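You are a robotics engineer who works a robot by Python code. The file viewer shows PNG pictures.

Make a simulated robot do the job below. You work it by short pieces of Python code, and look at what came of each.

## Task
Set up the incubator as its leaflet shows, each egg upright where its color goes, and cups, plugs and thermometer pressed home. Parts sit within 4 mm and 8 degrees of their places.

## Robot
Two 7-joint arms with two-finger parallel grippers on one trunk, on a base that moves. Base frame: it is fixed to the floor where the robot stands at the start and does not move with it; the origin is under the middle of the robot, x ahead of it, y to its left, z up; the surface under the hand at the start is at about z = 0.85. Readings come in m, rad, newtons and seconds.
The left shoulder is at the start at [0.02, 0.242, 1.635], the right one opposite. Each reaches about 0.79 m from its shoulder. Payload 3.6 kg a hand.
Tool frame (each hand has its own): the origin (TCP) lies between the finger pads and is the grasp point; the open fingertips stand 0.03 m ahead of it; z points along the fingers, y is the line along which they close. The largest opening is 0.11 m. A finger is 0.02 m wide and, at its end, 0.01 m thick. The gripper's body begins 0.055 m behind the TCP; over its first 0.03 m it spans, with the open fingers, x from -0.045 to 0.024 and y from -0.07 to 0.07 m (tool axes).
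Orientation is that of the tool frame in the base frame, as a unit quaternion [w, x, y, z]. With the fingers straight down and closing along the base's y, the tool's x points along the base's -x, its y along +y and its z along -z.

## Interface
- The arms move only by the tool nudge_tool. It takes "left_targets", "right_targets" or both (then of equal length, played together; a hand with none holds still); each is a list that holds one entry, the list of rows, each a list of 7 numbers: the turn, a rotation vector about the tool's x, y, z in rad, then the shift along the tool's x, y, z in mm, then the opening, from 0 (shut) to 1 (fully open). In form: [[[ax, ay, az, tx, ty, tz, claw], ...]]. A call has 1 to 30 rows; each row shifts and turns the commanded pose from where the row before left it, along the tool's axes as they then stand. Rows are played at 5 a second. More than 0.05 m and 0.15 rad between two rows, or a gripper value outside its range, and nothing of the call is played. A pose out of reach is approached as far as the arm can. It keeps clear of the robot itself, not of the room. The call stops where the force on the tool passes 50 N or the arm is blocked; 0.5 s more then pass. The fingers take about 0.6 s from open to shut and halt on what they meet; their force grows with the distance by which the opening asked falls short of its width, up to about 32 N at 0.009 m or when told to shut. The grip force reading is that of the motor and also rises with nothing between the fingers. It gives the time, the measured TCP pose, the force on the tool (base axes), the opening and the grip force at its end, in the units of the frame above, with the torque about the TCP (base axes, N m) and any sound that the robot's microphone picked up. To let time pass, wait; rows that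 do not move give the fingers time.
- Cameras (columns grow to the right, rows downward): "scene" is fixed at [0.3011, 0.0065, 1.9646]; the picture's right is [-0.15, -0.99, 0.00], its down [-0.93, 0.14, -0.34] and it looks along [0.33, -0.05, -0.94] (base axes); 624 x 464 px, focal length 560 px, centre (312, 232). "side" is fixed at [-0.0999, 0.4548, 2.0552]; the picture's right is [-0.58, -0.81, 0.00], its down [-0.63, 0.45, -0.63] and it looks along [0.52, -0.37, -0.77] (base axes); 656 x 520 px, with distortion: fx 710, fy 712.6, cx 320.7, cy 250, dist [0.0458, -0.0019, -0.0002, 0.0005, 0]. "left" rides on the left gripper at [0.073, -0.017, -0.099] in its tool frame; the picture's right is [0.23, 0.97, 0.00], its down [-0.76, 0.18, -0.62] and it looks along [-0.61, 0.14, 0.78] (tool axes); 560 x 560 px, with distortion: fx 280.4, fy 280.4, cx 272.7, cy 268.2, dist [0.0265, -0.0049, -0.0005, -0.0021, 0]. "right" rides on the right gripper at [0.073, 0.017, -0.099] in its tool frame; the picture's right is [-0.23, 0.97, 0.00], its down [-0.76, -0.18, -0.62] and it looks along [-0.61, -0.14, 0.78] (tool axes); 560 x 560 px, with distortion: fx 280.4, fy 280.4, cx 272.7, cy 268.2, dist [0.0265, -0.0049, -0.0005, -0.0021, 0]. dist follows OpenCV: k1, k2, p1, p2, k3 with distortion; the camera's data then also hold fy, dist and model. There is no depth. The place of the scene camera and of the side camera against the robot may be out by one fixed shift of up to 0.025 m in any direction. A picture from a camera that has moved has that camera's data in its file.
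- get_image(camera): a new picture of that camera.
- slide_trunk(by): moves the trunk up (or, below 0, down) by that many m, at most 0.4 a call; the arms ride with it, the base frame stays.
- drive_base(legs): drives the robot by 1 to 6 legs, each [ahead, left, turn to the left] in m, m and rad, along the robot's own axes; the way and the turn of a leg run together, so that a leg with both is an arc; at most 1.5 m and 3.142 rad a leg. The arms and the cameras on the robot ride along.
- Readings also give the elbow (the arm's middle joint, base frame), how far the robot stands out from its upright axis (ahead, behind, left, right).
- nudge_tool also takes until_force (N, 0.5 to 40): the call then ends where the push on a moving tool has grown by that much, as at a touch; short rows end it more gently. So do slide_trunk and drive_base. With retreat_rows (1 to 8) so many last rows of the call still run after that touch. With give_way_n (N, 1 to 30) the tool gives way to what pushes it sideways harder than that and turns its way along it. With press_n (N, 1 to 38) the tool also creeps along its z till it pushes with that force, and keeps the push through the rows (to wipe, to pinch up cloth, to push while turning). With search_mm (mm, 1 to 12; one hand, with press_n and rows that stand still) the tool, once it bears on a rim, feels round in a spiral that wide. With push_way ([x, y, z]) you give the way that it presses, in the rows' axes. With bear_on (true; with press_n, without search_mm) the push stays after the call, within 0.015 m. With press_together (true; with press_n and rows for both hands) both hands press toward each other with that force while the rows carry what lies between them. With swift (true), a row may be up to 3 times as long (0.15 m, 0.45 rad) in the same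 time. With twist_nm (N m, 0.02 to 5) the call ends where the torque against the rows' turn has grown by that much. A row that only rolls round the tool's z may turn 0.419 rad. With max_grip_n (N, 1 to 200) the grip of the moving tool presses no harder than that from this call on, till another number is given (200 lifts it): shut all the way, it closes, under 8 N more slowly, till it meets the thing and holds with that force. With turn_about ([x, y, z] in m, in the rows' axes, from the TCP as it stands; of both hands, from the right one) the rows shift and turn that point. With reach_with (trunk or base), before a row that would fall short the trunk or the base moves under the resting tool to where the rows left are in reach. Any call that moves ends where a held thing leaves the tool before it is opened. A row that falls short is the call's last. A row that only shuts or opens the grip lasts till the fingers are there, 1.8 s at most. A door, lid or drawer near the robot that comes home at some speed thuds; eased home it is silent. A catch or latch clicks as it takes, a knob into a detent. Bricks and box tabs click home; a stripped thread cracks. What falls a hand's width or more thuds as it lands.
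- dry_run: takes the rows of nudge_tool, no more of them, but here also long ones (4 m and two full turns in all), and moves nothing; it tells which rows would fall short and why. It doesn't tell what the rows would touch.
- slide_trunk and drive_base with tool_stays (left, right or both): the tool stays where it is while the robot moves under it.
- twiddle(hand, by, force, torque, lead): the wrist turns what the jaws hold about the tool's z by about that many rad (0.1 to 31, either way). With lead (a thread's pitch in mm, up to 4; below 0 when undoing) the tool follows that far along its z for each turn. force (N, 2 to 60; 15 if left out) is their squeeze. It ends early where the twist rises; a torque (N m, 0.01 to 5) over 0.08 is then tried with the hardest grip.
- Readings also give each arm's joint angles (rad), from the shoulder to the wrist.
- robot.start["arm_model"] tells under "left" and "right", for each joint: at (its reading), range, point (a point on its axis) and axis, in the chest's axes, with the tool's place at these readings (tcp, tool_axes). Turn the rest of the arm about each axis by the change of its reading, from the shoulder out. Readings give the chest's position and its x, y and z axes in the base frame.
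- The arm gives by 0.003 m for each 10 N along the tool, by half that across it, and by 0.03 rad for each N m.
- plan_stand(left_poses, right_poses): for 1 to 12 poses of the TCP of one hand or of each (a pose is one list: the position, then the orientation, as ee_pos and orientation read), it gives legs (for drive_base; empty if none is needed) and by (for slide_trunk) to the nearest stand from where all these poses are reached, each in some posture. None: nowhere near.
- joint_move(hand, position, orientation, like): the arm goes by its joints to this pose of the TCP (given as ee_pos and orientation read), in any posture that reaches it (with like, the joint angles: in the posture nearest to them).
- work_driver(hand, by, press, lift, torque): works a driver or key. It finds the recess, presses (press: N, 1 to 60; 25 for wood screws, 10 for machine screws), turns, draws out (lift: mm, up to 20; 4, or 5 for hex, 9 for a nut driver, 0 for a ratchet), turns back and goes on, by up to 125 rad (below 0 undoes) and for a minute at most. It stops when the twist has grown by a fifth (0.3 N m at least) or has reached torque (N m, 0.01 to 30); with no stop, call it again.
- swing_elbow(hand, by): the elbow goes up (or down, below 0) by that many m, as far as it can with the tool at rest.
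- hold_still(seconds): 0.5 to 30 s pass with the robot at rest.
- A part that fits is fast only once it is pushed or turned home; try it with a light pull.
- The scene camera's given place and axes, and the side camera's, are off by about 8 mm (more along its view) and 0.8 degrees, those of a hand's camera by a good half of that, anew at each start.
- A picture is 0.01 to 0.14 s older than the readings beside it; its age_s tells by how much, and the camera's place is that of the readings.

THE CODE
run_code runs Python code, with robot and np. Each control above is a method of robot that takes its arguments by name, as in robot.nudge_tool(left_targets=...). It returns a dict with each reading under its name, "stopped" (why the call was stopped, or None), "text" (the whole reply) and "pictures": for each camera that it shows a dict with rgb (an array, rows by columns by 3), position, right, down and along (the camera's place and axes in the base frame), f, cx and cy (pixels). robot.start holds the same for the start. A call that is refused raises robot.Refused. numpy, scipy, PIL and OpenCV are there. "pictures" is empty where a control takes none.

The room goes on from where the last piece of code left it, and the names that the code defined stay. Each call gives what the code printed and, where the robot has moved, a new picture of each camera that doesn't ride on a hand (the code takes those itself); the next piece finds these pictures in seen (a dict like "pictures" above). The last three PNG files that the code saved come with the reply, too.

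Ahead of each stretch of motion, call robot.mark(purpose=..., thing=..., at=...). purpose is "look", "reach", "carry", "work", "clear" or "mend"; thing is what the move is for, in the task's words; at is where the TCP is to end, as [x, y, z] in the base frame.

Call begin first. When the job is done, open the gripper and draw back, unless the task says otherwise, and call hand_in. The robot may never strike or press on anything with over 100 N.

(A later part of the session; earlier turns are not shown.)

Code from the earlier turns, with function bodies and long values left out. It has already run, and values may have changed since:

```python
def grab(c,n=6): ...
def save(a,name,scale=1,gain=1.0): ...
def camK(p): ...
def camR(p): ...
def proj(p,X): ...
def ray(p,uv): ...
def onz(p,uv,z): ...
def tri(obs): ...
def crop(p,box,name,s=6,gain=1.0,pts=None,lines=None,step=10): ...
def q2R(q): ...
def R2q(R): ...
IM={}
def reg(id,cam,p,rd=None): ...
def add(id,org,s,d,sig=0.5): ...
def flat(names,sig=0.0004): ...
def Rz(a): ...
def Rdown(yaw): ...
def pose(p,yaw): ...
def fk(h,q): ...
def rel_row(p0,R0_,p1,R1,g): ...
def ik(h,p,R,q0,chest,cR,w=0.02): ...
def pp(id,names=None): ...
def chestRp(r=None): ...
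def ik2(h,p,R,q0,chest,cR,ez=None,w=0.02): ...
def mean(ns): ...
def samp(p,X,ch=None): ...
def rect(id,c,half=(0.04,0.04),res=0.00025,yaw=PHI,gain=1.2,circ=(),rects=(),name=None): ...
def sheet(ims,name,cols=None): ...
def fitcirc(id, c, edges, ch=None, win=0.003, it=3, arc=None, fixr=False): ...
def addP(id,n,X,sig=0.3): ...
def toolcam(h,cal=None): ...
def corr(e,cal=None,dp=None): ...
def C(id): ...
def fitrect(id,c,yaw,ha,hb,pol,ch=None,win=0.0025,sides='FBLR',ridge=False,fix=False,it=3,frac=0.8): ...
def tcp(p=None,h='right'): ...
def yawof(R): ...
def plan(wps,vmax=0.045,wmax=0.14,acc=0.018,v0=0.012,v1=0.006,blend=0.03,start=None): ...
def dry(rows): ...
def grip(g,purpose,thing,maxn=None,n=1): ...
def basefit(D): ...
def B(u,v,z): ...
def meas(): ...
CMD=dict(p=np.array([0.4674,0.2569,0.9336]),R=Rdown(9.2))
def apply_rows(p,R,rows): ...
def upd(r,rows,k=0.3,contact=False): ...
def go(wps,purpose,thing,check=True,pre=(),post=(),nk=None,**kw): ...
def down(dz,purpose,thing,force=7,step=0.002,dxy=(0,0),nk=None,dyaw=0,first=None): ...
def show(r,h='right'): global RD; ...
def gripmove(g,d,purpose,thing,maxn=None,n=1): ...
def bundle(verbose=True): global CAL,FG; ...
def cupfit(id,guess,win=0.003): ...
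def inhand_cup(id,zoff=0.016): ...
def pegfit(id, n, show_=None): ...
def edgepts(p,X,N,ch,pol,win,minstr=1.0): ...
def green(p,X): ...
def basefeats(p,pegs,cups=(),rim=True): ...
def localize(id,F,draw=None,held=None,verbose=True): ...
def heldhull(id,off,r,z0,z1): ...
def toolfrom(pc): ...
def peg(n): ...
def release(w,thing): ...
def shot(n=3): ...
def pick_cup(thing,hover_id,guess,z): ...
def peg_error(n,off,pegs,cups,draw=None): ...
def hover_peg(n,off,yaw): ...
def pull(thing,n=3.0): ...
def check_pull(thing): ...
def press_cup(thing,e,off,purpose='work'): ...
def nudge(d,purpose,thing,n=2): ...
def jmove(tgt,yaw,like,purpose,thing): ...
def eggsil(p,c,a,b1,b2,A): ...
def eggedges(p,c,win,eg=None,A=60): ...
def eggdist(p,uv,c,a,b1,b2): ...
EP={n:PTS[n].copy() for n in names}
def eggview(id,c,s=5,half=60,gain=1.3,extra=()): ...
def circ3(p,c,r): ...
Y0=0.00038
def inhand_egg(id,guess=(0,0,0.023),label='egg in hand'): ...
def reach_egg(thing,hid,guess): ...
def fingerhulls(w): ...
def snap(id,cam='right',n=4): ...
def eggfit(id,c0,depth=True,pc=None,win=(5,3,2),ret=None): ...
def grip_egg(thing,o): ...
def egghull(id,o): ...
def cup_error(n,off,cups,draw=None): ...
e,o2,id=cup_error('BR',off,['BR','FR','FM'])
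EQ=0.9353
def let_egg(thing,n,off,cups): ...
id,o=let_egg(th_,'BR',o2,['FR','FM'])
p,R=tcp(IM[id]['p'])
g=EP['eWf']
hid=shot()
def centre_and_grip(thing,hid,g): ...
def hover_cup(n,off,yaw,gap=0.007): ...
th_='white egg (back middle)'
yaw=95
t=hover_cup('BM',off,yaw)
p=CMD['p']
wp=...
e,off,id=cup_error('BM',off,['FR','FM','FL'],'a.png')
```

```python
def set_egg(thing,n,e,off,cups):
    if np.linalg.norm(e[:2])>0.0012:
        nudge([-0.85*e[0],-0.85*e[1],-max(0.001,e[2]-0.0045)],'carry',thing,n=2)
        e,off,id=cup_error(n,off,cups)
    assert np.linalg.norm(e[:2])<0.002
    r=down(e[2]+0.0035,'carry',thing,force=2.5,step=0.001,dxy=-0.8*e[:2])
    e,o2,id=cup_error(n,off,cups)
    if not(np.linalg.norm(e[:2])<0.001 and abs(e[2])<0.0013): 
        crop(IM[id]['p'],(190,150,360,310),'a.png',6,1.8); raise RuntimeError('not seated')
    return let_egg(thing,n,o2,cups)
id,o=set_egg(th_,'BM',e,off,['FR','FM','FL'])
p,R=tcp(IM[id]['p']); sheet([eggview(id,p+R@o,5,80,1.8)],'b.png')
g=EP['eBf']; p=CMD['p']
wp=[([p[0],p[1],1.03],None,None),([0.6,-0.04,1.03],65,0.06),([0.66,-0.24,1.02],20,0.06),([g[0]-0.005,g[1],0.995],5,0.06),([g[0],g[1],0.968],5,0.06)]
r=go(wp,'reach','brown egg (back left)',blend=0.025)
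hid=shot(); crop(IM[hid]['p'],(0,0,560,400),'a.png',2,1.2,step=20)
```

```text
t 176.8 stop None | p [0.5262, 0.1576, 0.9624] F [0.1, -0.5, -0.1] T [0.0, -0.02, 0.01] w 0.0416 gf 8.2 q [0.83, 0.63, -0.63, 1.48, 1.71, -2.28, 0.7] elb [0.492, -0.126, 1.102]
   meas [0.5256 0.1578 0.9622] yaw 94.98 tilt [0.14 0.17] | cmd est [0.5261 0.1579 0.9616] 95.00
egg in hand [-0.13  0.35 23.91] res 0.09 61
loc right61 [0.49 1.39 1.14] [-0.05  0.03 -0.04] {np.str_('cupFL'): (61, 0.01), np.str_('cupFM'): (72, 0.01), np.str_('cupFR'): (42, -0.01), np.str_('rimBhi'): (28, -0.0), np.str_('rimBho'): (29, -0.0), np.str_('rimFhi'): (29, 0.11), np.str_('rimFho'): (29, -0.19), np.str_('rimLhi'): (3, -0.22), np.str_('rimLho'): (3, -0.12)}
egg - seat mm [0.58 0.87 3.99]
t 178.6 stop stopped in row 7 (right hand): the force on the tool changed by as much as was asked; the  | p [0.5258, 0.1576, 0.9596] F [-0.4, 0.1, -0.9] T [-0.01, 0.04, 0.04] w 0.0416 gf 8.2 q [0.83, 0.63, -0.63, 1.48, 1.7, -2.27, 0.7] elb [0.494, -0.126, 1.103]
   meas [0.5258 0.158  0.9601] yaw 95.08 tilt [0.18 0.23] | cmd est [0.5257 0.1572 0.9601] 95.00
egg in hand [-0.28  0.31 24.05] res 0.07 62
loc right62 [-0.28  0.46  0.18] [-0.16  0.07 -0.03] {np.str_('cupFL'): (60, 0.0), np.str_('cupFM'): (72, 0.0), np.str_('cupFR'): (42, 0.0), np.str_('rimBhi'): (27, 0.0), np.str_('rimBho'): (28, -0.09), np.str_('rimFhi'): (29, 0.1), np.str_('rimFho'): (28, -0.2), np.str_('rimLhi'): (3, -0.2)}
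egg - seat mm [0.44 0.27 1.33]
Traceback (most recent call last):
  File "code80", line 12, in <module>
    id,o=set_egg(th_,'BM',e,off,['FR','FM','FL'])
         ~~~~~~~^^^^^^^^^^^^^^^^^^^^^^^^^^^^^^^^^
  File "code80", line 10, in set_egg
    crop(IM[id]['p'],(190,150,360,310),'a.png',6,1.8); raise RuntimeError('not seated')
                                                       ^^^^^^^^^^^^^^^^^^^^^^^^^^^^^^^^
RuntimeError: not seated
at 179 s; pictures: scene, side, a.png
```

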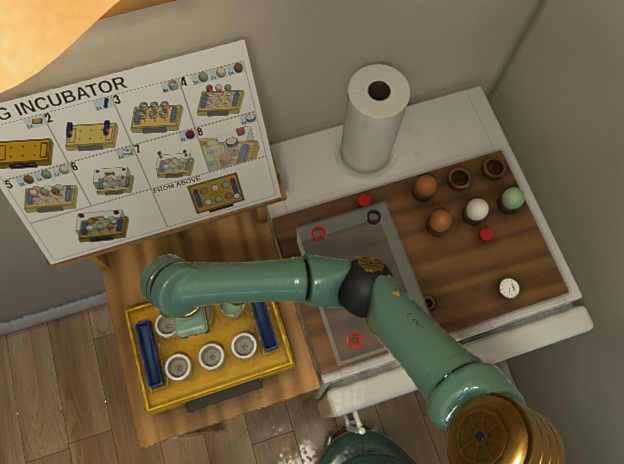

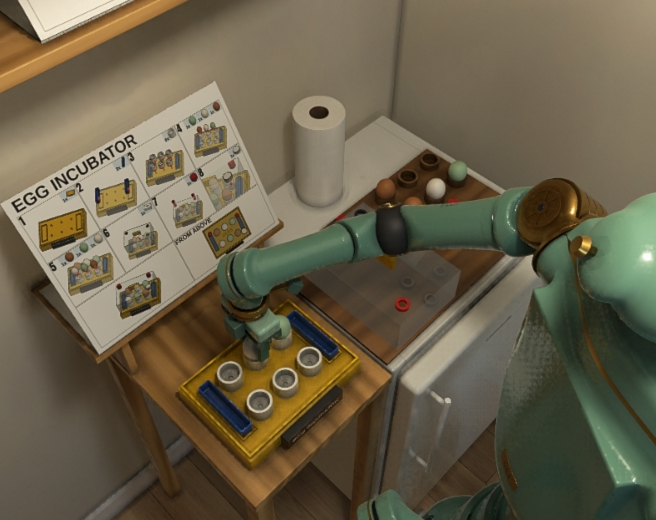

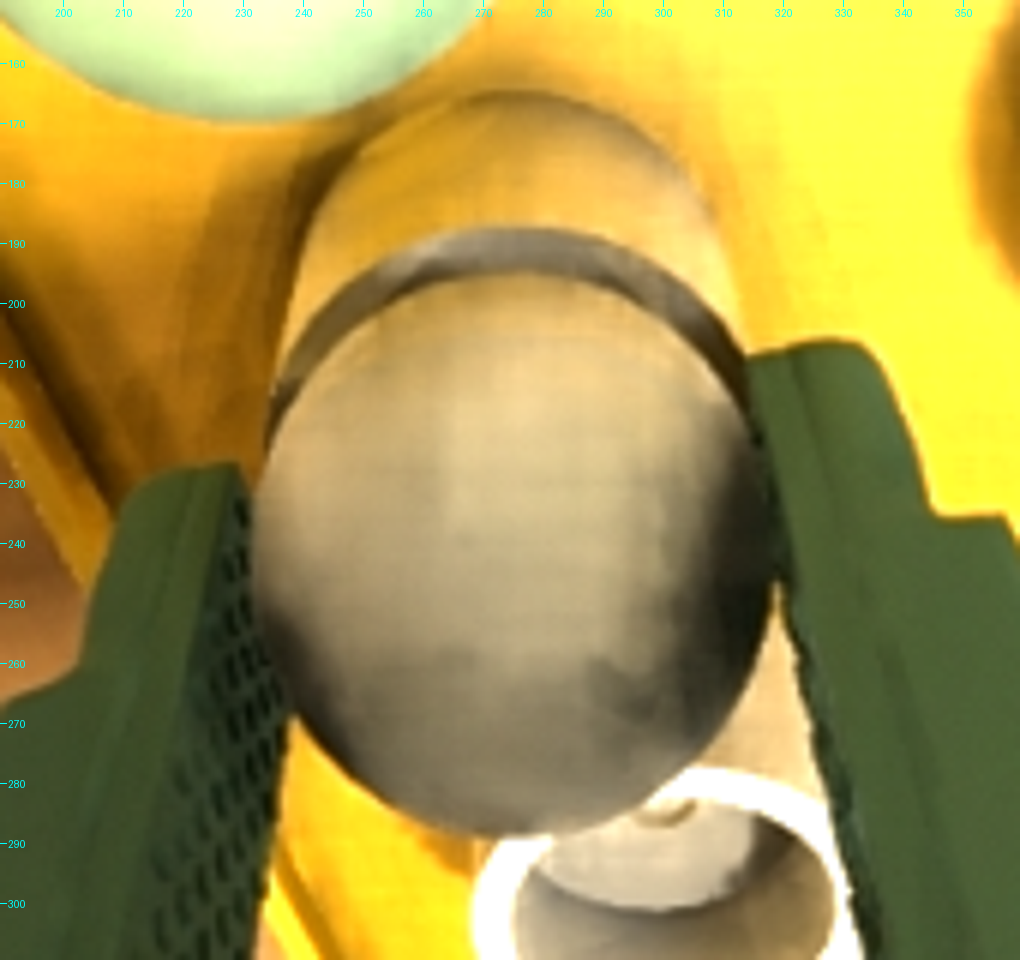

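```python
def set_egg(thing,n,e,off,cups):
    if np.linalg.norm(e[:2])>0.0012:
        nudge([-0.75*e[0],-0.75*e[1],-max(0.001,e[2]-0.004)],'carry',thing,n=2)
        e,off,id=cup_error(n,off,cups)
    assert np.linalg.norm(e[:2])<0.002
    r=down(e[2]+0.002,'carry',thing,force=4,step=0.001,dxy=-0.75*e[:2])
    e,o2,id=cup_error(n,off,cups)
    if 0.001<e[2]<0.003 and np.linalg.norm(e[:2])<0.0013:
        nudge([-0.6*e[0],-0.6*e[1],-e[2]],'carry',thing,n=1); e,o2,id=cup_error(n,off,cups)
    if not(np.linalg.norm(e[:2])<0.001 and abs(e[2])<0.0015): 
        crop(IM[id]['p'],(190,150,360,310),'a.png',6,1.8); raise RuntimeError('not seated')
    return let_egg(thing,n,o2,cups)
nudge([-0.0002,-0.0001,-0.0014],'carry',th_,n=1)
e,o2,id=cup_error('BM',off,['FR','FM','FL'])
id,o=let_egg(th_,'BM',o2,['FR','FM','FL'])
p,R=tcp(IM[id]['p']); sheet([eggview(id,p+R@o,5,80,1.8)],'b.png')
g=EP['eBf']; p=CMD['p']
wp=[([p[0],p[1],1.03],None,None),([0.6,-0.04,1.03],65,0.06),([0.66,-0.24,1.02],20,0.06),([g[0]-0.005,g[1],0.995],5,0.06),([g[0],g[1],0.968],5,0.06)]
r=go(wp,'reach','brown egg (back left)',blend=0.025)
hid=shot(); crop(IM[hid]['p'],(0,0,560,400),'a.png',2,1.2,step=20)
```

```text
t 179.1 stop None | p [0.5256, 0.1577, 0.9592] F [-1.1, -1.1, 2.2] T [0.0, 0.03, 0.02] w 0.0416 gf 8.1 q [0.83, 0.63, -0.63, 1.47, 1.7, -2.27, 0.69] elb [0.491, -0.126, 1.099]
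   meas [0.5256 0.1581 0.9597] yaw 95.08 tilt [0.23 0.29] | cmd est [0.5255 0.1574 0.959 ] 95.02
egg in hand [-0.27  0.3  24.02] res 0.08 61
loc right63 [-0.19  0.48  0.24] [-0.17  0.08 -0.03] {np.str_('cupFL'): (61, 0.0), np.str_('cupFM'): (72, 0.0), np.str_('cupFR'): (42, -0.0), np.str_('rimBhi'): (28, 0.0), np.str_('rimBho'): (28, -0.05), np.str_('rimFhi'): (29, 0.02), np.str_('rimFho'): (28, -0.19), np.str_('rimLhi'): (3, 0.0)}
egg - seat mm [0.36 0.33 1.09]
t 179.6 stop None | p [0.5256, 0.1569, 0.9579] F [0.3, 0.7, 0.5] T [-0.02, 0.0, 0.01] w 0.0563 gf 0.1 q [0.82, 0.63, -0.63, 1.47, 1.7, -2.27, 0.69] elb [0.492, -0.127, 1.1]
   right_mean force : [-0.12, -0.67, 0.77]
after release [-0.16  0.12 22.44] res 0.09 85
egg - seat mm [0.26 0.25 1.15]
t 183.3 stop None | p [0.727, -0.3176, 0.9672] F [-0.3, -1.4, -0.2] T [0.01, 0.04, -0.02] w 0.0596 gf 0.1 q [0.45, 1.88, -1.29, 1.38, 2.45, -0.95, 0.55] elb [0.512, -0.379, 1.343]
   meas [ 0.7271 -0.318   0.9676] yaw 5.03 tilt [0.   0.04] | cmd est [ 0.7266 -0.3177  0.9679] 5.01
at 183 s; pictures: scene, side, b.png, a.png
```

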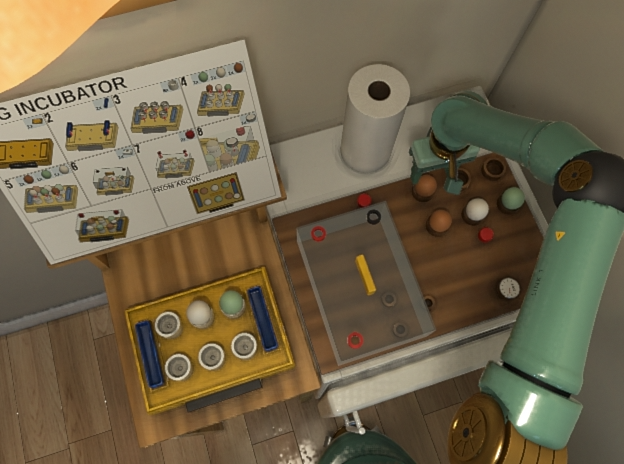

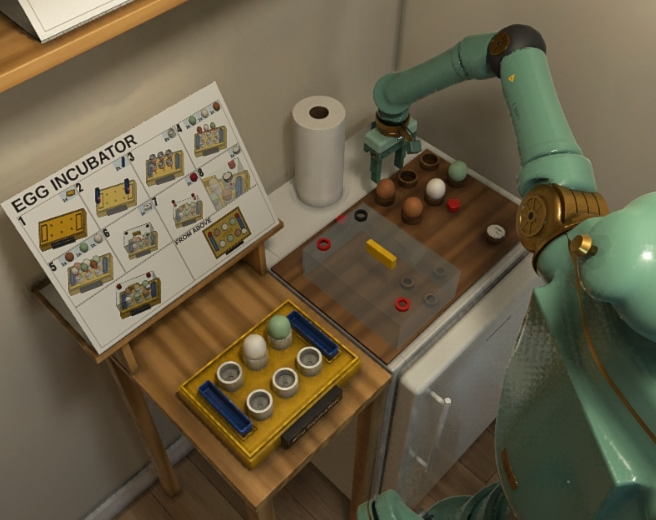

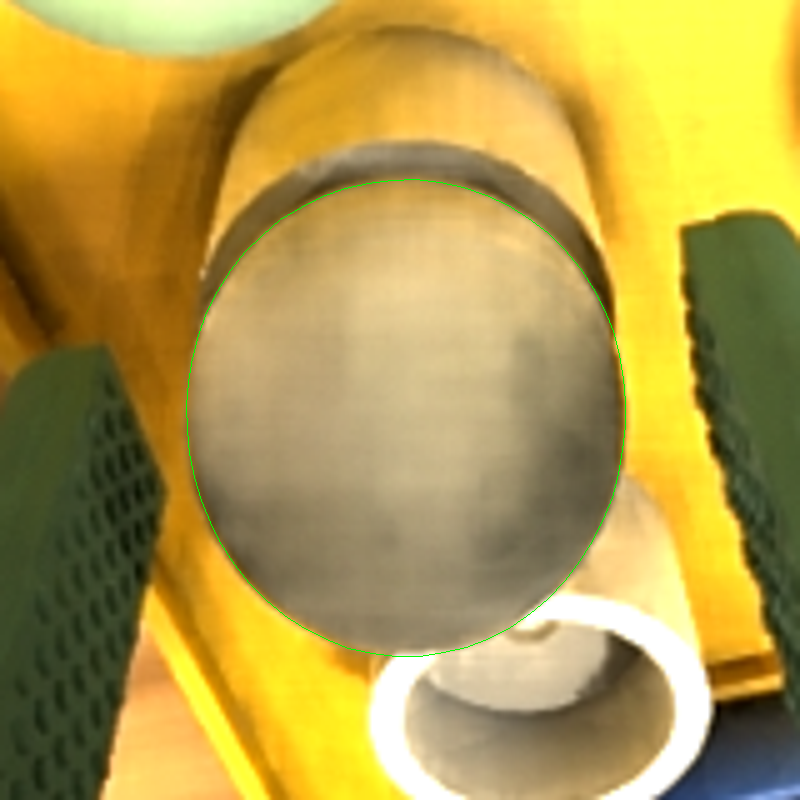

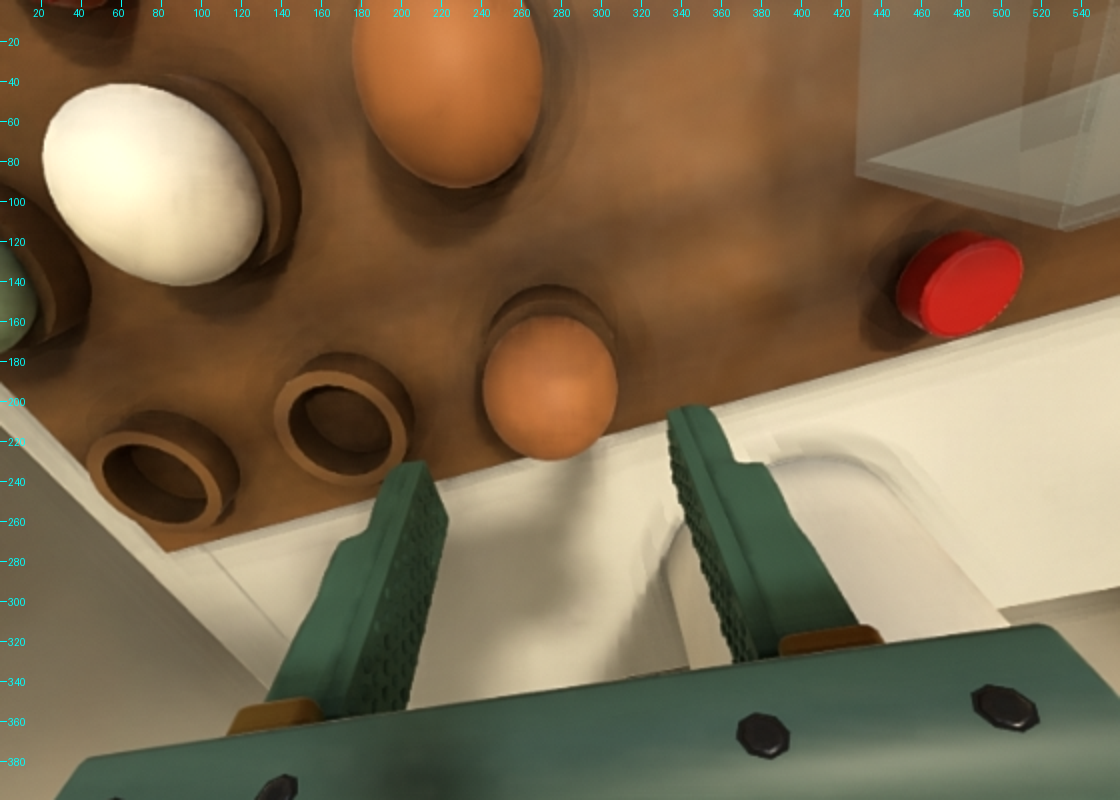

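```python
EQ=0.9358
def set_egg(thing,n,e,off,cups):
    if np.linalg.norm(e[:2])>0.0012:
        nudge([-0.75*e[0],-0.75*e[1],-max(0.001,e[2]-0.004)],'carry',thing,n=2)
        e,off,id=cup_error(n,off,cups)
    assert np.linalg.norm(e[:2])<0.002
    r=down(e[2]+0.0025,'carry',thing,force=4,step=0.001,dxy=-0.75*e[:2])
    e,o2,id=cup_error(n,off,cups)
    if not(np.linalg.norm(e[:2])<0.001 and abs(e[2])<0.0017): 
        crop(IM[id]['p'],(190,150,360,310),'a.png',6,1.8); raise RuntimeError('not seated')
    return let_egg(thing,n,o2,cups)
def hover_cup(n,off,yaw,gap=0.006):
    t=peg(n)-Rdown(yaw)@[off[0],off[1],0]+[0,-0.001,0]; t[2]=EQ+off[2]+gap; return t
th_='brown egg (back left)'
off=centre_and_grip(th_,hid,g)
yaw=95; t=hover_cup('BL',off,yaw); p=CMD['p']
wp=[([p[0]-0.002,p[1],0.99],None,None),([0.66,-0.23,1.03],25,None),([0.595,-0.03,1.034],62,None),([t[0],t[1],1.034],yaw,None),(t,yaw,None)]
r=go(wp,'carry',th_,acc=0.012,v0=0.008,v1=0.005,blend=0.025)
e,off,id=cup_error('BL',off,['FM','FL'],'a.png')
```

```text
egg seen [ 0.7262 -0.3179  0.8901] 0.12 88
t 184.6 stop None | p [0.7268, -0.3175, 0.9138] F [0.2, -0.6, 0.6] T [-0.02, 0.0, 0.0] w 0.0596 gf 0.1 q [0.43, 1.75, -1.34, 1.29, 2.42, -0.86, 0.5] elb [0.527, -0.369, 1.306]
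   meas [ 0.7264 -0.3177  0.9142] yaw 5.10 tilt [-0.14 -0.04] | cmd est [ 0.7259 -0.3177  0.9141] 5.03
before closing [-0.48  0.57 24.08] res 0.1 87
t 186.2 stop None | p [0.7273, -0.3173, 0.9142] F [-0.8, -0.3, 0.2] T [0.04, 0.02, 0.03] w 0.0411 gf 7.9 q [0.43, 1.75, -1.34, 1.28, 2.42, -0.87, 0.5] elb [0.527, -0.369, 1.306]
   right_mean force : [-0.11, 0.31, -0.03]
   meas [ 0.7273 -0.3171  0.9144] yaw 5.24 tilt [-0.24  0.  ] | cmd est [ 0.7263 -0.3175  0.9142] 5.10
egg in hand [-0.07  0.27 24.24] res 0.08 60
t 190.9 stop None | p [0.5153, 0.2191, 0.9648] F [0.5, 0.7, -0.8] T [0.02, -0.01, -0.01] w 0.0411 gf 7.6 q [0.98, 0.45, -0.67, 1.21, 1.6, -2.24, 0.63] elb [0.47, -0.062, 1.112]
   meas [0.515  0.2193 0.965 ] yaw 94.92 tilt [ 0.18 -0.07] | cmd est [0.5151 0.2181 0.9657] 94.98
egg in hand [ 0.68  0.34 23.59] res 0.16 52
loc right68 [-0.12  0.55  0.93] [-0.03  0.15 -0.05] {np.str_('cupFL'): (66, -0.0), np.str_('cupFM'): (42, 0.0), np.str_('rimBhi'): (19, -0.0), np.str_('rimBho'): (21, -0.01), np.str_('rimFhi'): (20, 0.1), np.str_('rimFho'): (20, -0.2), np.str_('rimLhi'): (6, 0.1), np.str_('rimLho'): (8, -0.14)}
egg - seat mm [-0.65  0.86  6.41]
at 191 s; pictures: scene, side, a.png
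```

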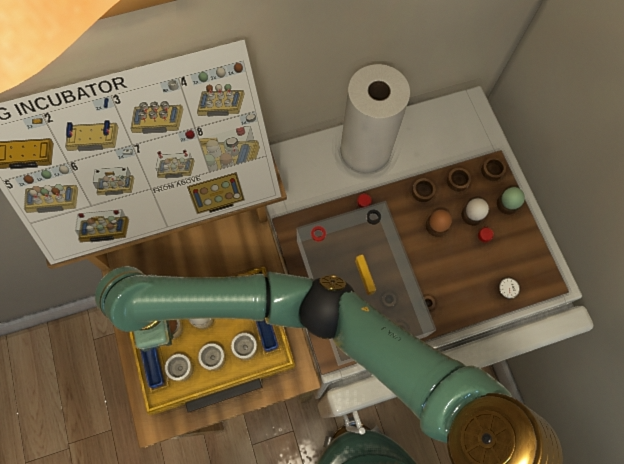

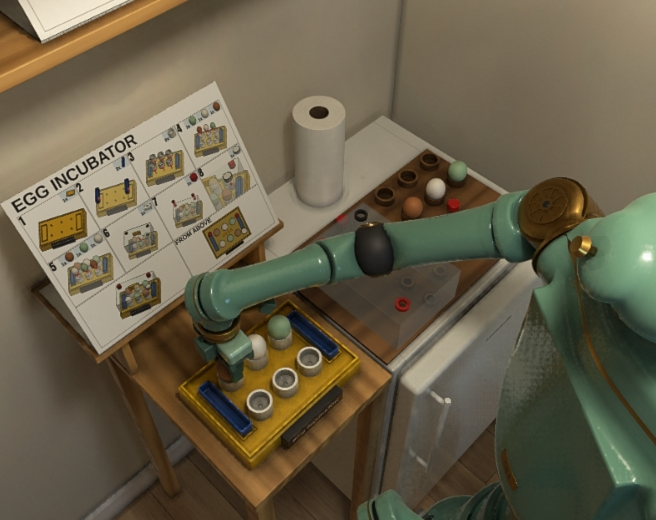

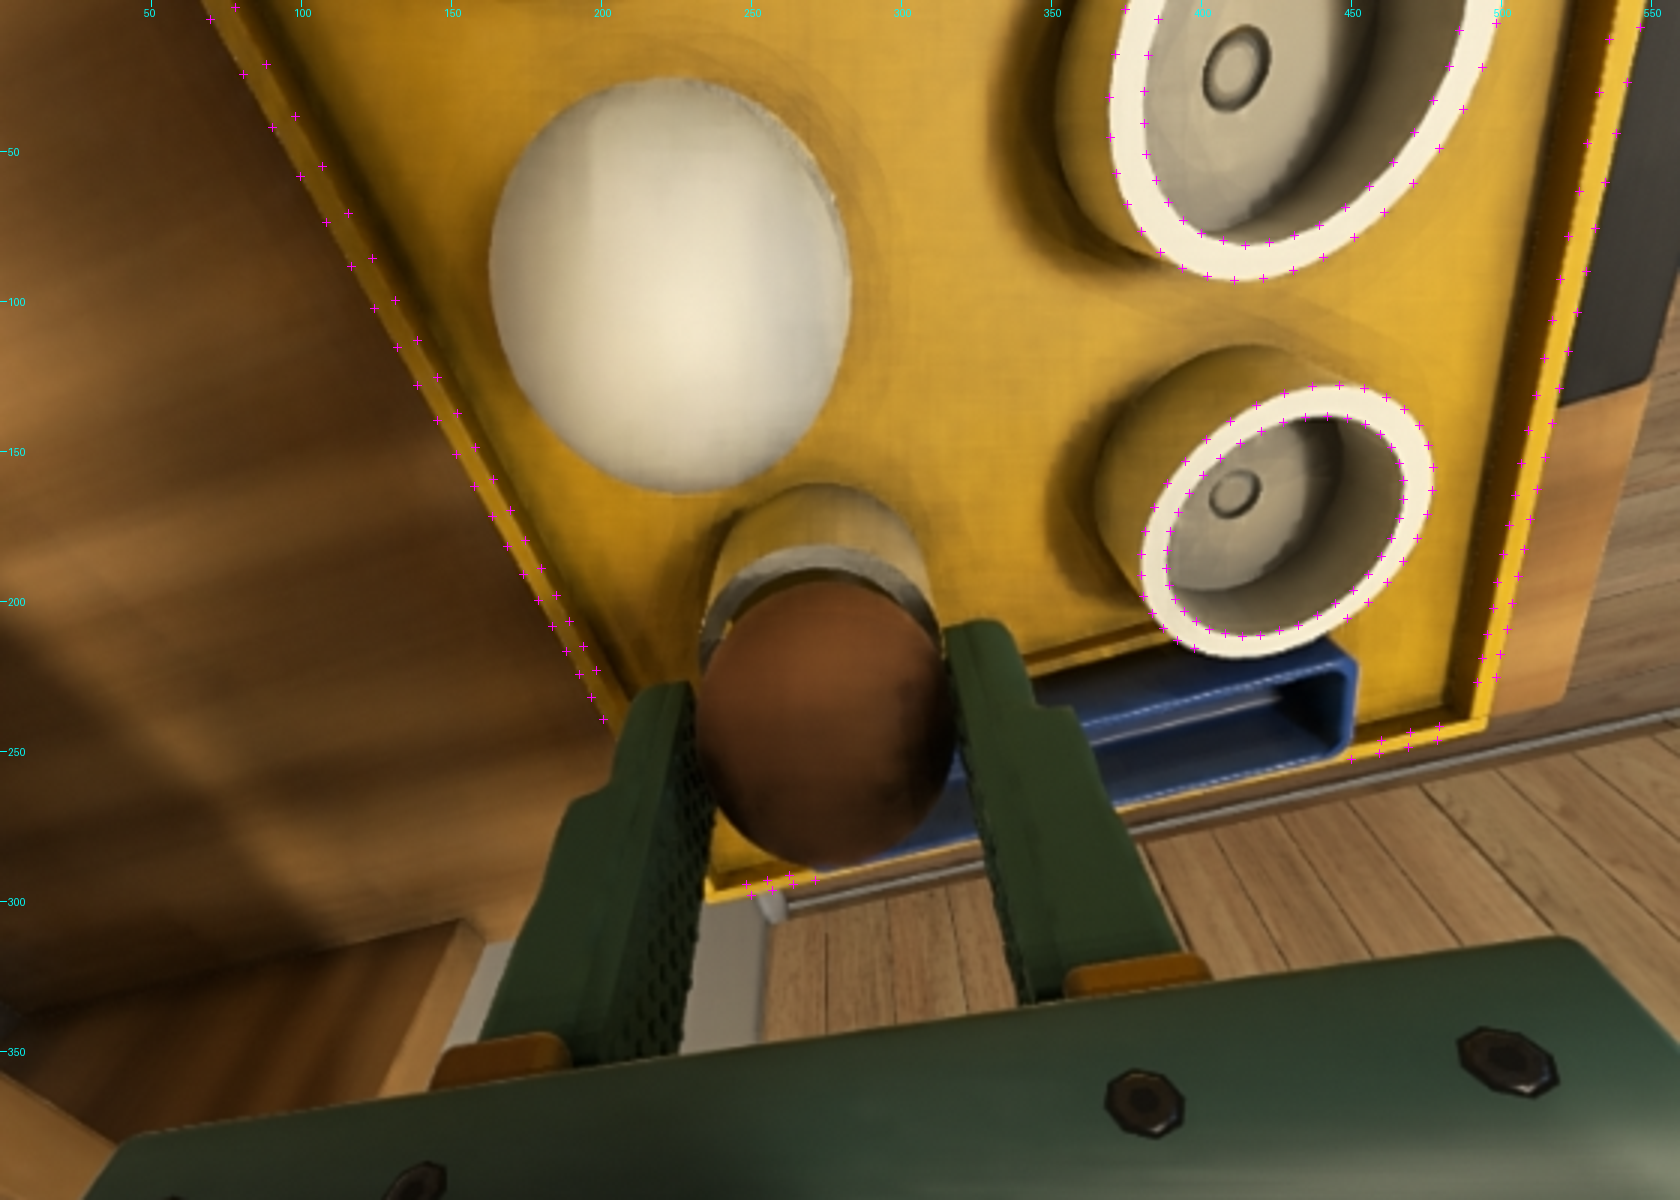

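```python
import inspect
print(e,off,th_)
id,o=set_egg(th_,'BL',e,off,['FM','FL'])
print(id,o)
```

```text
[-0.00064871  0.00086315  0.00640674] [0.00030692 0.00030662 0.02391921] brown egg (back left)
t 193.2 stop stopped in row 9 (right hand): the force on the tool changed by as much as was asked; the  | p [0.5158, 0.2177, 0.9601] F [-0.6, 2.3, 0.1] T [0.05, 0.05, 0.0] w 0.0411 gf 6.6 q [0.97, 0.45, -0.67, 1.21, 1.58, -2.22, 0.61] elb [0.467, -0.066, 1.111]
   meas [0.5149 0.2184 0.9605] yaw 94.79 tilt [0.15 0.1 ] | cmd est [0.5156 0.2175 0.9605] 94.98
egg in hand [ 0.26  0.24 24.32] res 0.15 51
loc right69 [ 1.66 -0.05  0.31] [-0.07  0.1   0.01] {np.str_('cupFL'): (65, 0.0), np.str_('cupFM'): (42, -0.0), np.str_('rimBhi'): (19, -0.0), np.str_('rimBho'): (20, -0.0), np.str_('rimFhi'): (19, 0.1), np.str_('rimFho'): (19, -0.2), np.str_('rimLhi'): (6, 0.15), np.str_('rimLho'): (6, -0.15)}
egg - seat mm [ 0.34 -0.01  1.16]
t 193.9 stop None | p [0.5167, 0.2175, 0.9606] F [-0.2, -0.2, -0.4] T [0.0, -0.01, -0.03] w 0.0559 gf 0.1 q [0.96, 0.45, -0.67, 1.21, 1.58, -2.22, 0.61] elb [0.467, -0.066, 1.111]
   right_mean force : [0.05, 0.68, 0.11]
after release [-0.71  0.73 24.15] res 0.13 79
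egg - seat mm [0.37 0.23 0.77]
right70 [-0.00070637  0.00073029  0.02414728]
at 194 s; pictures: scene, side
```

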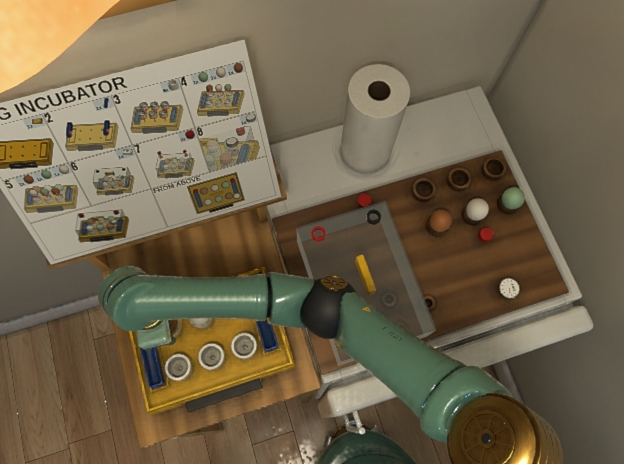

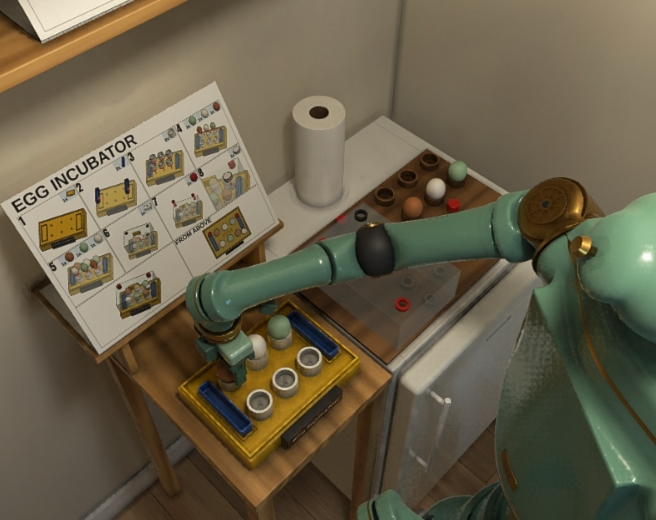

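```python
print(EP)
print({n:peg(n).round(4) for n in ['BL','BM','BR','FL','FM','FR']})
```

```text
{'eBn': array([ 0.64750239, -0.33029892,  0.89007483]), 'eBf': array([ 0.72635865, -0.31762741,  0.89007483]), 'eWn': array([ 0.66012369, -0.40957455,  0.89007483]), 'eWf': array([ 0.73894928, -0.39666816,  0.89007483]), 'eGn': array([ 0.67293556, -0.48854492,  0.89007483]), 'eGf': array([ 0.75191054, -0.47563993,  0.89007483])}
{'BL': array([0.5149, 0.2187, 0.9026]), 'BM': array([0.5246, 0.1585, 0.9026]), 'BR': array([0.5344, 0.0983, 0.9026]), 'FL': array([0.4359, 0.2059, 0.9026]), 'FM': array([0.4457, 0.1457, 0.9026]), 'FR': array([0.4555, 0.0854, 0.9026])}
at 194 s; pictures: none, as the robot has not moved
```

```python
th_='brown egg (front right)'; g=EP['eBn']
p0=CMD['p'].copy()
wps=[([p0[0],p0[1],1.03],95,None),([0.6,-0.04,1.04],55,0.06),([0.645,-0.27,1.03],12,None),([g[0],g[1],0.968],10,0.06)]
rows,Q=plan(wps,acc=0.012,v0=0.008,blend=0.025); print(len(rows)); print(dry(rows)[:600])
r=go(wps,'reach',th_,acc=0.012,v0=0.008,blend=0.025)
hid=shot(); print(hid); print(eggfit(hid,g,True))
```

```text
19
every row is in reach
t 198.0 stop None | p [0.6487, -0.33, 0.9663] F [-0.9, 0.5, 0.1] T [-0.01, 0.0, 0.01] w 0.0603 gf 0.0 q [0.6, 2.06, -1.52, 1.76, 2.22, -0.74, 0.58] elb [0.481, -0.408, 1.378]
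   meas [ 0.6483 -0.3301  0.9665] yaw 9.82 tilt [-0.15  0.21] | cmd est [ 0.6477 -0.3302  0.9675] 9.95
right71
(array([ 0.64790905, -0.32955728,  0.89056655]), np.float64(0.09047943255264743), 86)
at 198 s; pictures: scene, side
```

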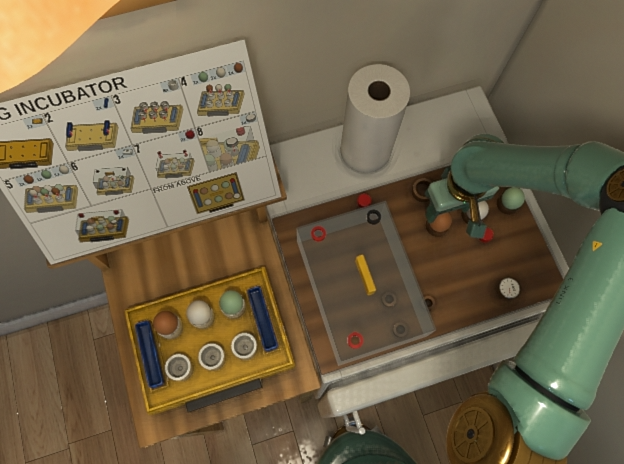

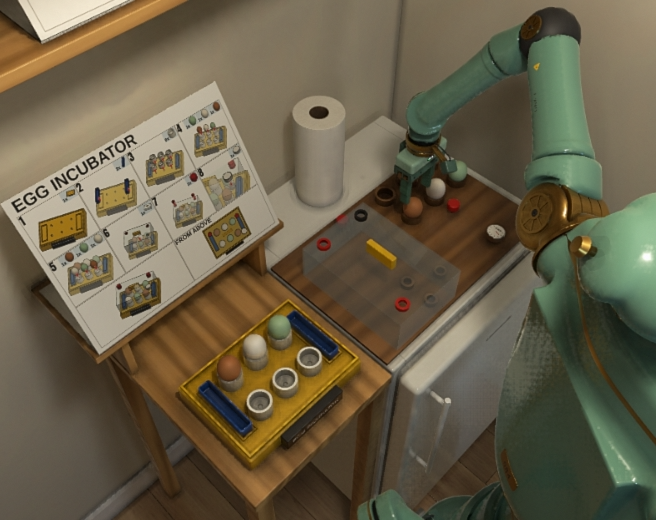

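```python
off=centre_and_grip(th_,hid,g)
def carry_wps(n,off,yaw=95):
    t=hover_cup(n,off,yaw); p0=CMD['p'].copy()
    return [([p0[0],p0[1],1.0],None,None),([0.62,-0.24,1.045],30,None),([0.52,-0.04,1.045],75,None),([t[0],t[1],1.03],yaw,None),(t,yaw,None)],t
wps,t=carry_wps('FR',off)
rows,Q=plan(wps,acc=0.012,v0=0.008,v1=0.005,blend=0.025); print(len(rows),t); print(dry(rows+[[0,0,0,0,0,9,0]])[:900])
```

```text
egg seen [ 0.6479 -0.3296  0.8906] 0.09 86
t 199.3 stop None | p [0.6479, -0.3323, 0.9136] F [-1.0, 0.6, 0.3] T [0.0, 0.02, -0.04] w 0.0603 gf 0.0 q [0.58, 1.92, -1.6, 1.67, 2.17, -0.62, 0.57] elb [0.503, -0.395, 1.345]
   meas [ 0.6477 -0.3314  0.914 ] yaw 9.77 tilt [-0.22  0.12] | cmd est [ 0.6478 -0.3304  0.914 ] 9.89
before closing [-0.84  1.6  22.75] res 0.1 88
t 199.9 stop None | p [0.6474, -0.3303, 0.9132] F [-0.2, 0.5, 0.5] T [-0.01, -0.03, 0.0] w 0.0603 gf 0.0 q [0.58, 1.92, -1.59, 1.67, 2.17, -0.62, 0.58] elb [0.499, -0.394, 1.343]
   meas [ 0.6472 -0.3303  0.9133] yaw 9.77 tilt [-0.16  0.11] | cmd est [ 0.6475 -0.3295  0.9138] 9.86
before closing [-0.36 -0.16 22.84] res 0.09 89
t 201.7 stop None | p [0.6478, -0.3309, 0.914] F [1.0, -1.0, 0.9] T [0.01, 0.01, 0.0] w 0.0408 gf 5.9 q [0.58, 1.92, -1.58, 1.67, 2.17, -0.63, 0.58] elb [0.499, -0.394, 1.343]
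   right_mean force : [-0.15, -0.2, 0.23]
   meas [ 0.6476 -0.3304  0.9142] yaw 9.78 tilt [-0.24 -0.14] | cmd est [ 0.6475 -0.3298  0.9139] 9.83
egg in hand [-0.35  0.37 23.85] res 0.08 56
18 [0.45587112 0.08412421 0.9656498 ]
every row is in reach
at 202 s; pictures: scene, side
```

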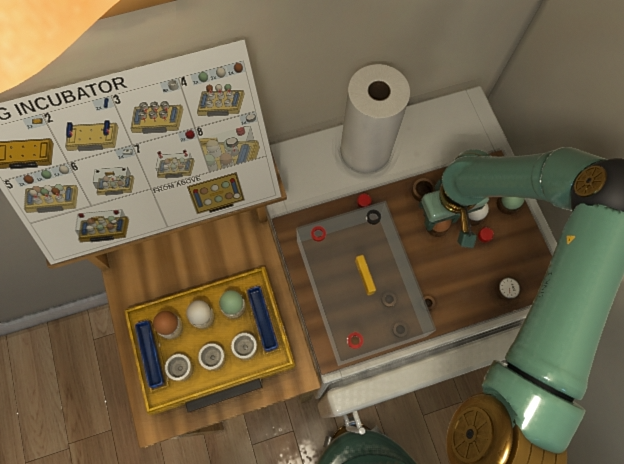

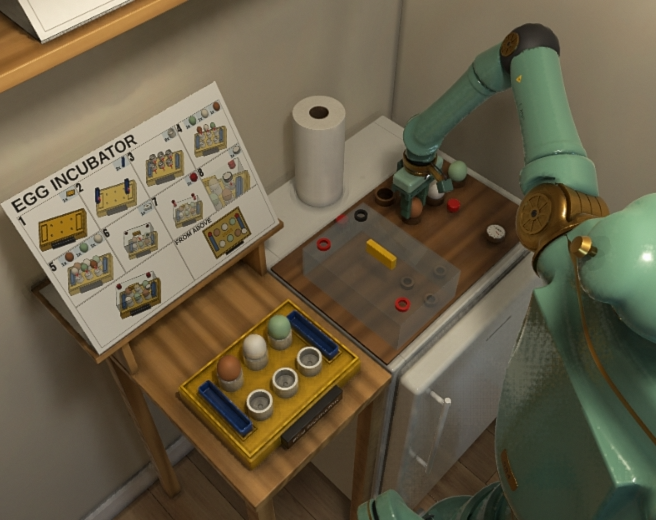

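```python
r=go(wps,'carry',th_,acc=0.012,v0=0.008,v1=0.005,blend=0.025)
e,off,id=cup_error('FR',off,['FM'],'b.png')
```

```text
t 205.8 stop None | p [0.4542, 0.0852, 0.965] F [1.3, -0.5, -1.7] T [-0.01, 0.03, 0.01] w 0.041 gf 5.4 q [0.62, 0.78, -0.63, 1.94, 1.86, -2.37, 1.05] elb [0.5, -0.193, 1.088]
   meas [0.4539 0.0853 0.9646] yaw 95.13 tilt [ 0.35 -0.13] | cmd est [0.4553 0.0845 0.9653] 95.04
egg in hand [-0.09  0.45 24.28] res 0.06 56
loc right75 [-0.73  0.51  0.87] [-0.15 -0.03 -0.11] {np.str_('cupFM'): (48, 0.01), np.str_('rimBhi'): (14, -0.0), np.str_('rimBho'): (4, -0.13), np.str_('rimFhi'): (18, 0.1), np.str_('rimFho'): (22, -0.2), np.str_('rimRhi'): (29, 0.2), np.str_('rimRho'): (29, -0.1)}
egg - seat mm [-2.59  0.19  4.93]
at 206 s; pictures: scene, side, b.png
```

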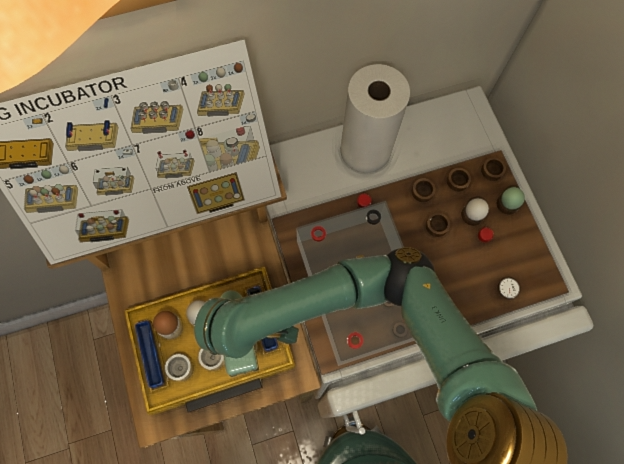

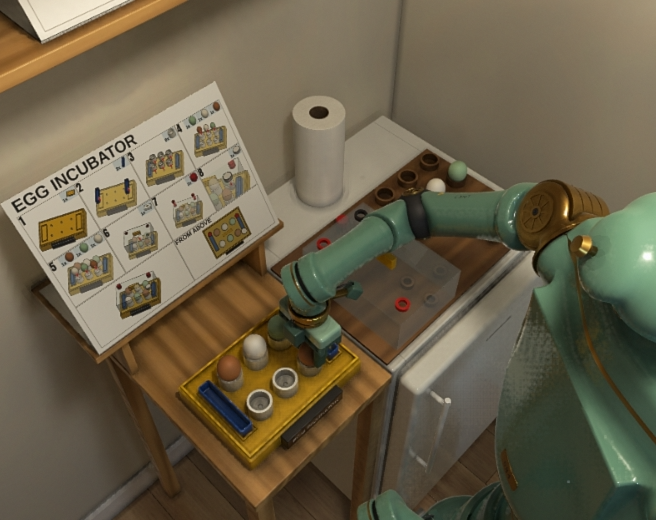

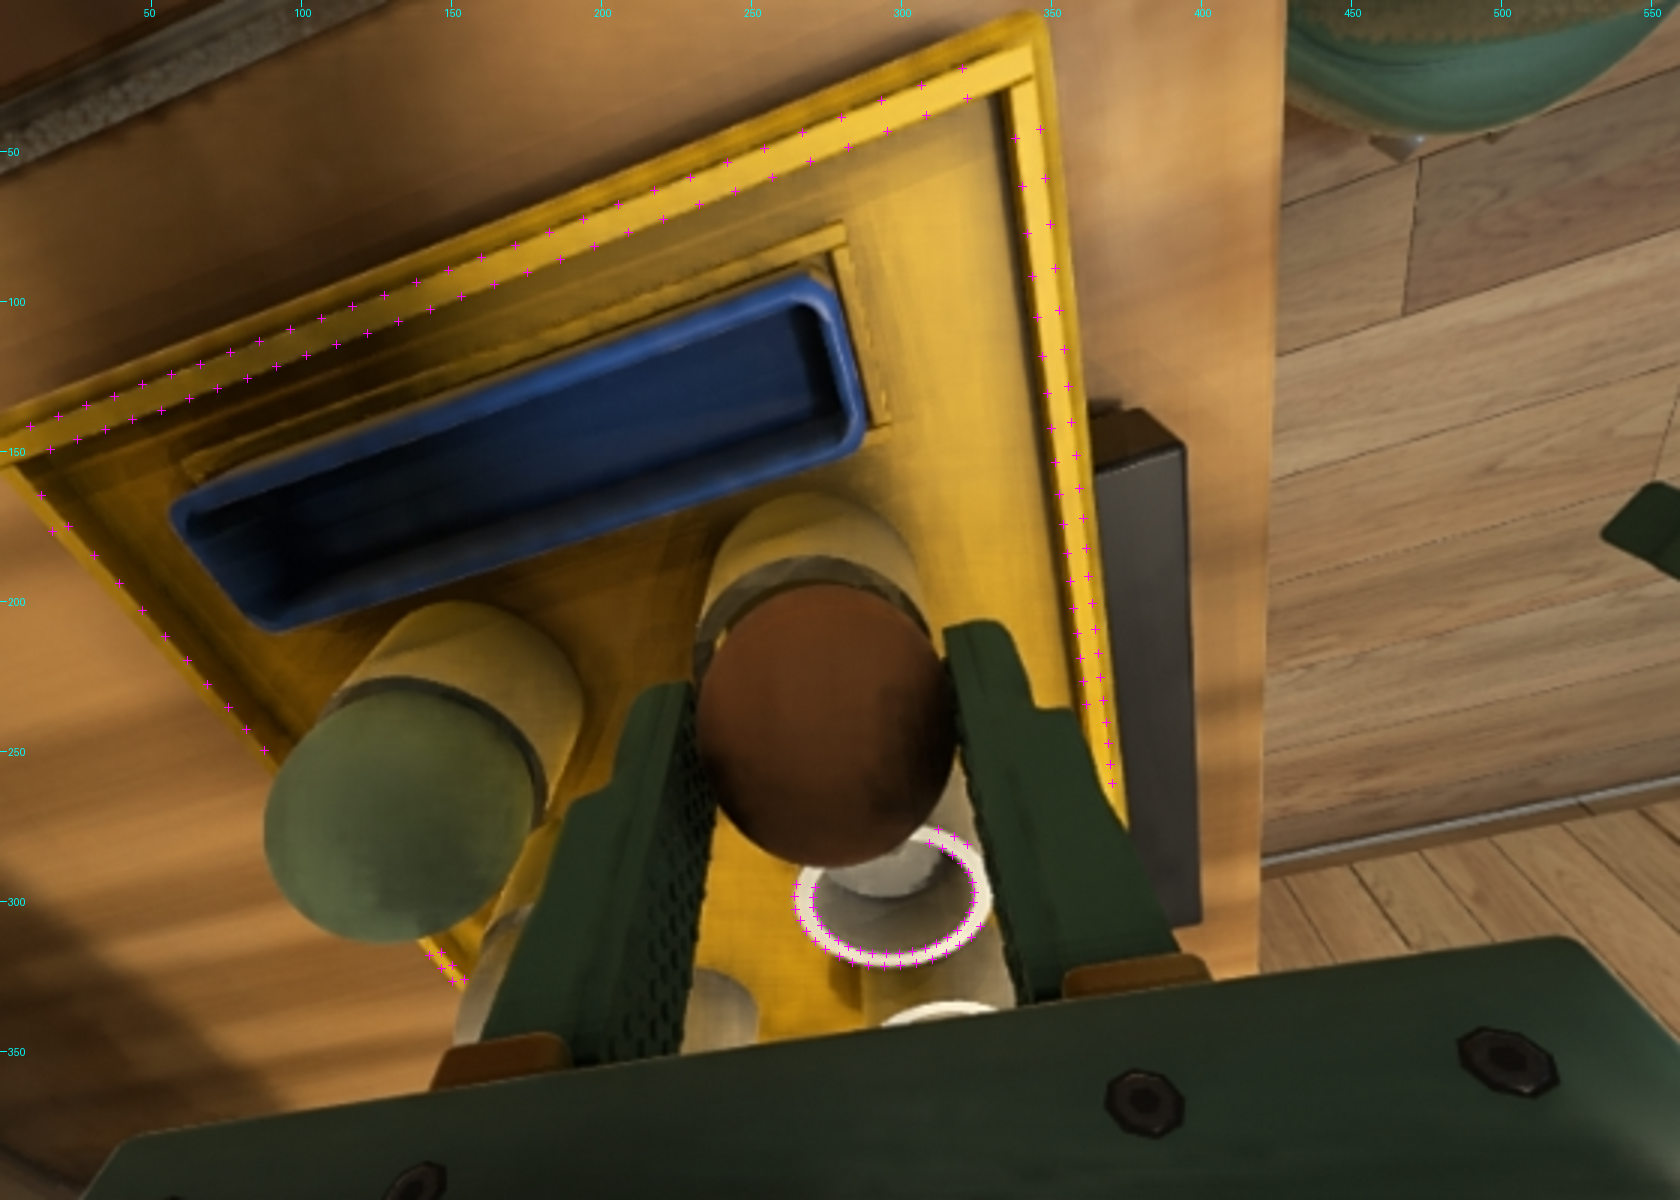

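```python
id,o=set_egg(th_,'FR',e,off,['FM'])
th_='green egg (front middle)'; g=EP['eGn']
p0=CMD['p'].copy()
wps=[([p0[0],p0[1],1.03],95,None),([0.52,-0.06,1.04],70,0.06),([0.65,-0.42,1.03],14,None),([g[0],g[1],0.968],10,0.06)]
rows,Q=plan(wps,acc=0.012,v0=0.008,blend=0.025); print(len(rows)); print(dry(rows)[:600])
```

```text
t 206.7 stop None | p [0.4572, 0.0844, 0.9631] F [-0.5, -1.0, -0.8] T [-0.01, 0.01, -0.04] w 0.041 gf 6.5 q [0.62, 0.78, -0.62, 1.94, 1.85, -2.36, 1.04] elb [0.5, -0.197, 1.09]
   meas [0.4562 0.0852 0.9636] yaw 95.11 tilt [ 0.3  -0.13] | cmd est [0.4569 0.0846 0.9641] 95.06
egg in hand [-0.28  0.41 24.52] res 0.07 60
loc right76 [-0.5   0.12 -0.15] [-0.11 -0.1  -0.09] {np.str_('cupFM'): (44, 0.01), np.str_('rimBhi'): (14, 0.01), np.str_('rimBho'): (5, -0.19), np.str_('rimFhi'): (19, 0.09), np.str_('rimFho'): (23, -0.21), np.str_('rimRhi'): (29, 0.2), np.str_('rimRho'): (29, -0.1)}
egg - seat mm [-0.68  0.51  3.83]
t 208.8 stop stopped in row 7 (right hand): the force on the tool changed by as much as was asked; the  | p [0.4575, 0.0829, 0.9596] F [-1.4, 2.4, -1.3] T [0.08, -0.02, 0.0] w 0.041 gf 5.8 q [0.61, 0.78, -0.62, 1.94, 1.83, -2.35, 1.02] elb [0.499, -0.196, 1.088]
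   meas [0.4569 0.0837 0.9596] yaw 95.07 tilt [ 0.36 -0.05] | cmd est [0.4574 0.0842 0.9596] 95.06
egg in hand [-0.34  0.4  24.55] res 0.08 58
loc right77 [-0.93  0.98  0.46] [-0.07 -0.09 -0.04] {np.str_('cupFM'): (49, 0.01), np.str_('rimBhi'): (13, -0.01), np.str_('rimBho'): (3, -0.21), np.str_('rimFhi'): (19, 0.11), np.str_('rimFho'): (23, -0.29), np.str_('rimRhi'): (29, 0.22), np.str_('rimRho'): (29, -0.09)}
egg - seat mm [-0.23  0.16 -0.33]
t 209.4 stop None | p [0.4574, 0.0835, 0.9595] F [-0.3, 0.7, 0.5] T [0.0, 0.03, -0.03] w 0.0561 gf 0.0 q [0.61, 0.78, -0.62, 1.94, 1.83, -2.35, 1.02] elb [0.499, -0.196, 1.088]
   right_mean force : [-0.05, 1.12, 0.33]
after release [-1.45  0.46 24.87] res 0.09 86
egg - seat mm [-0.19  0.44 -1.26]
20
every row is in reach
at 209 s; pictures: scene, side
```

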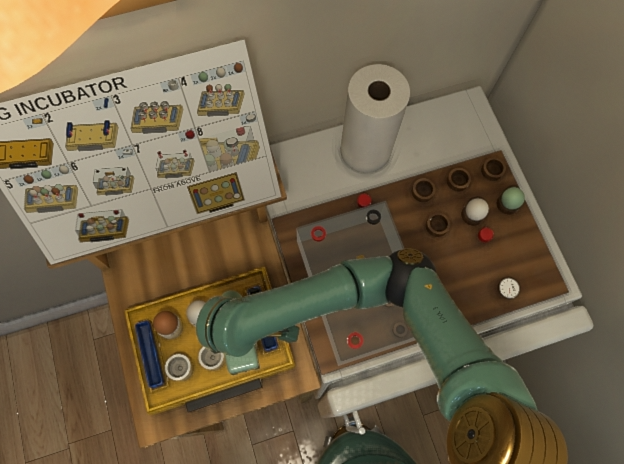

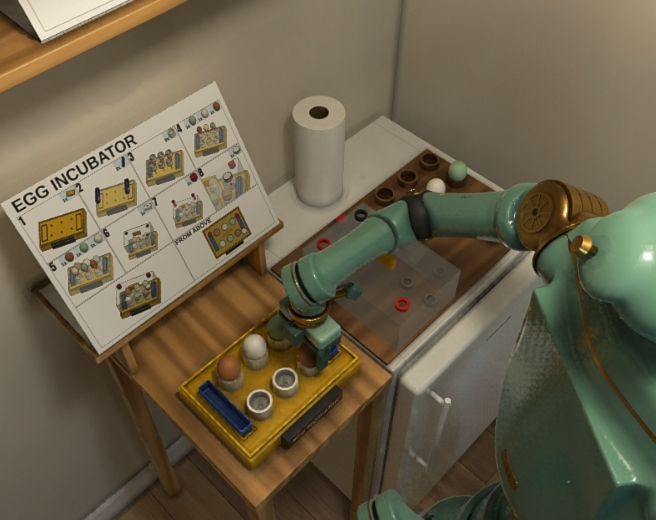

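```python
r=go(wps,'reach',th_,acc=0.012,v0=0.008,blend=0.025)
hid=shot(); print(hid); print(eggfit(hid,g,True))
```

```text
t 213.8 stop None | p [0.6726, -0.4908, 0.9657] F [-0.9, 0.9, 0.1] T [0.0, 0.0, -0.01] w 0.06 gf 0.0 q [1.05, 2.08, -2.0, 1.29, 2.56, -0.96, 0.01] elb [0.45, -0.454, 1.341]
   meas [ 0.6726 -0.4905  0.9657] yaw 10.02 tilt [-0.23  0.22] | cmd est [ 0.6728 -0.4891  0.9673] 10.01
right79
(array([ 0.6736418 , -0.48817086,  0.89008073]), np.float64(0.034977249699920734), 90)
at 214 s; pictures: scene, side
```

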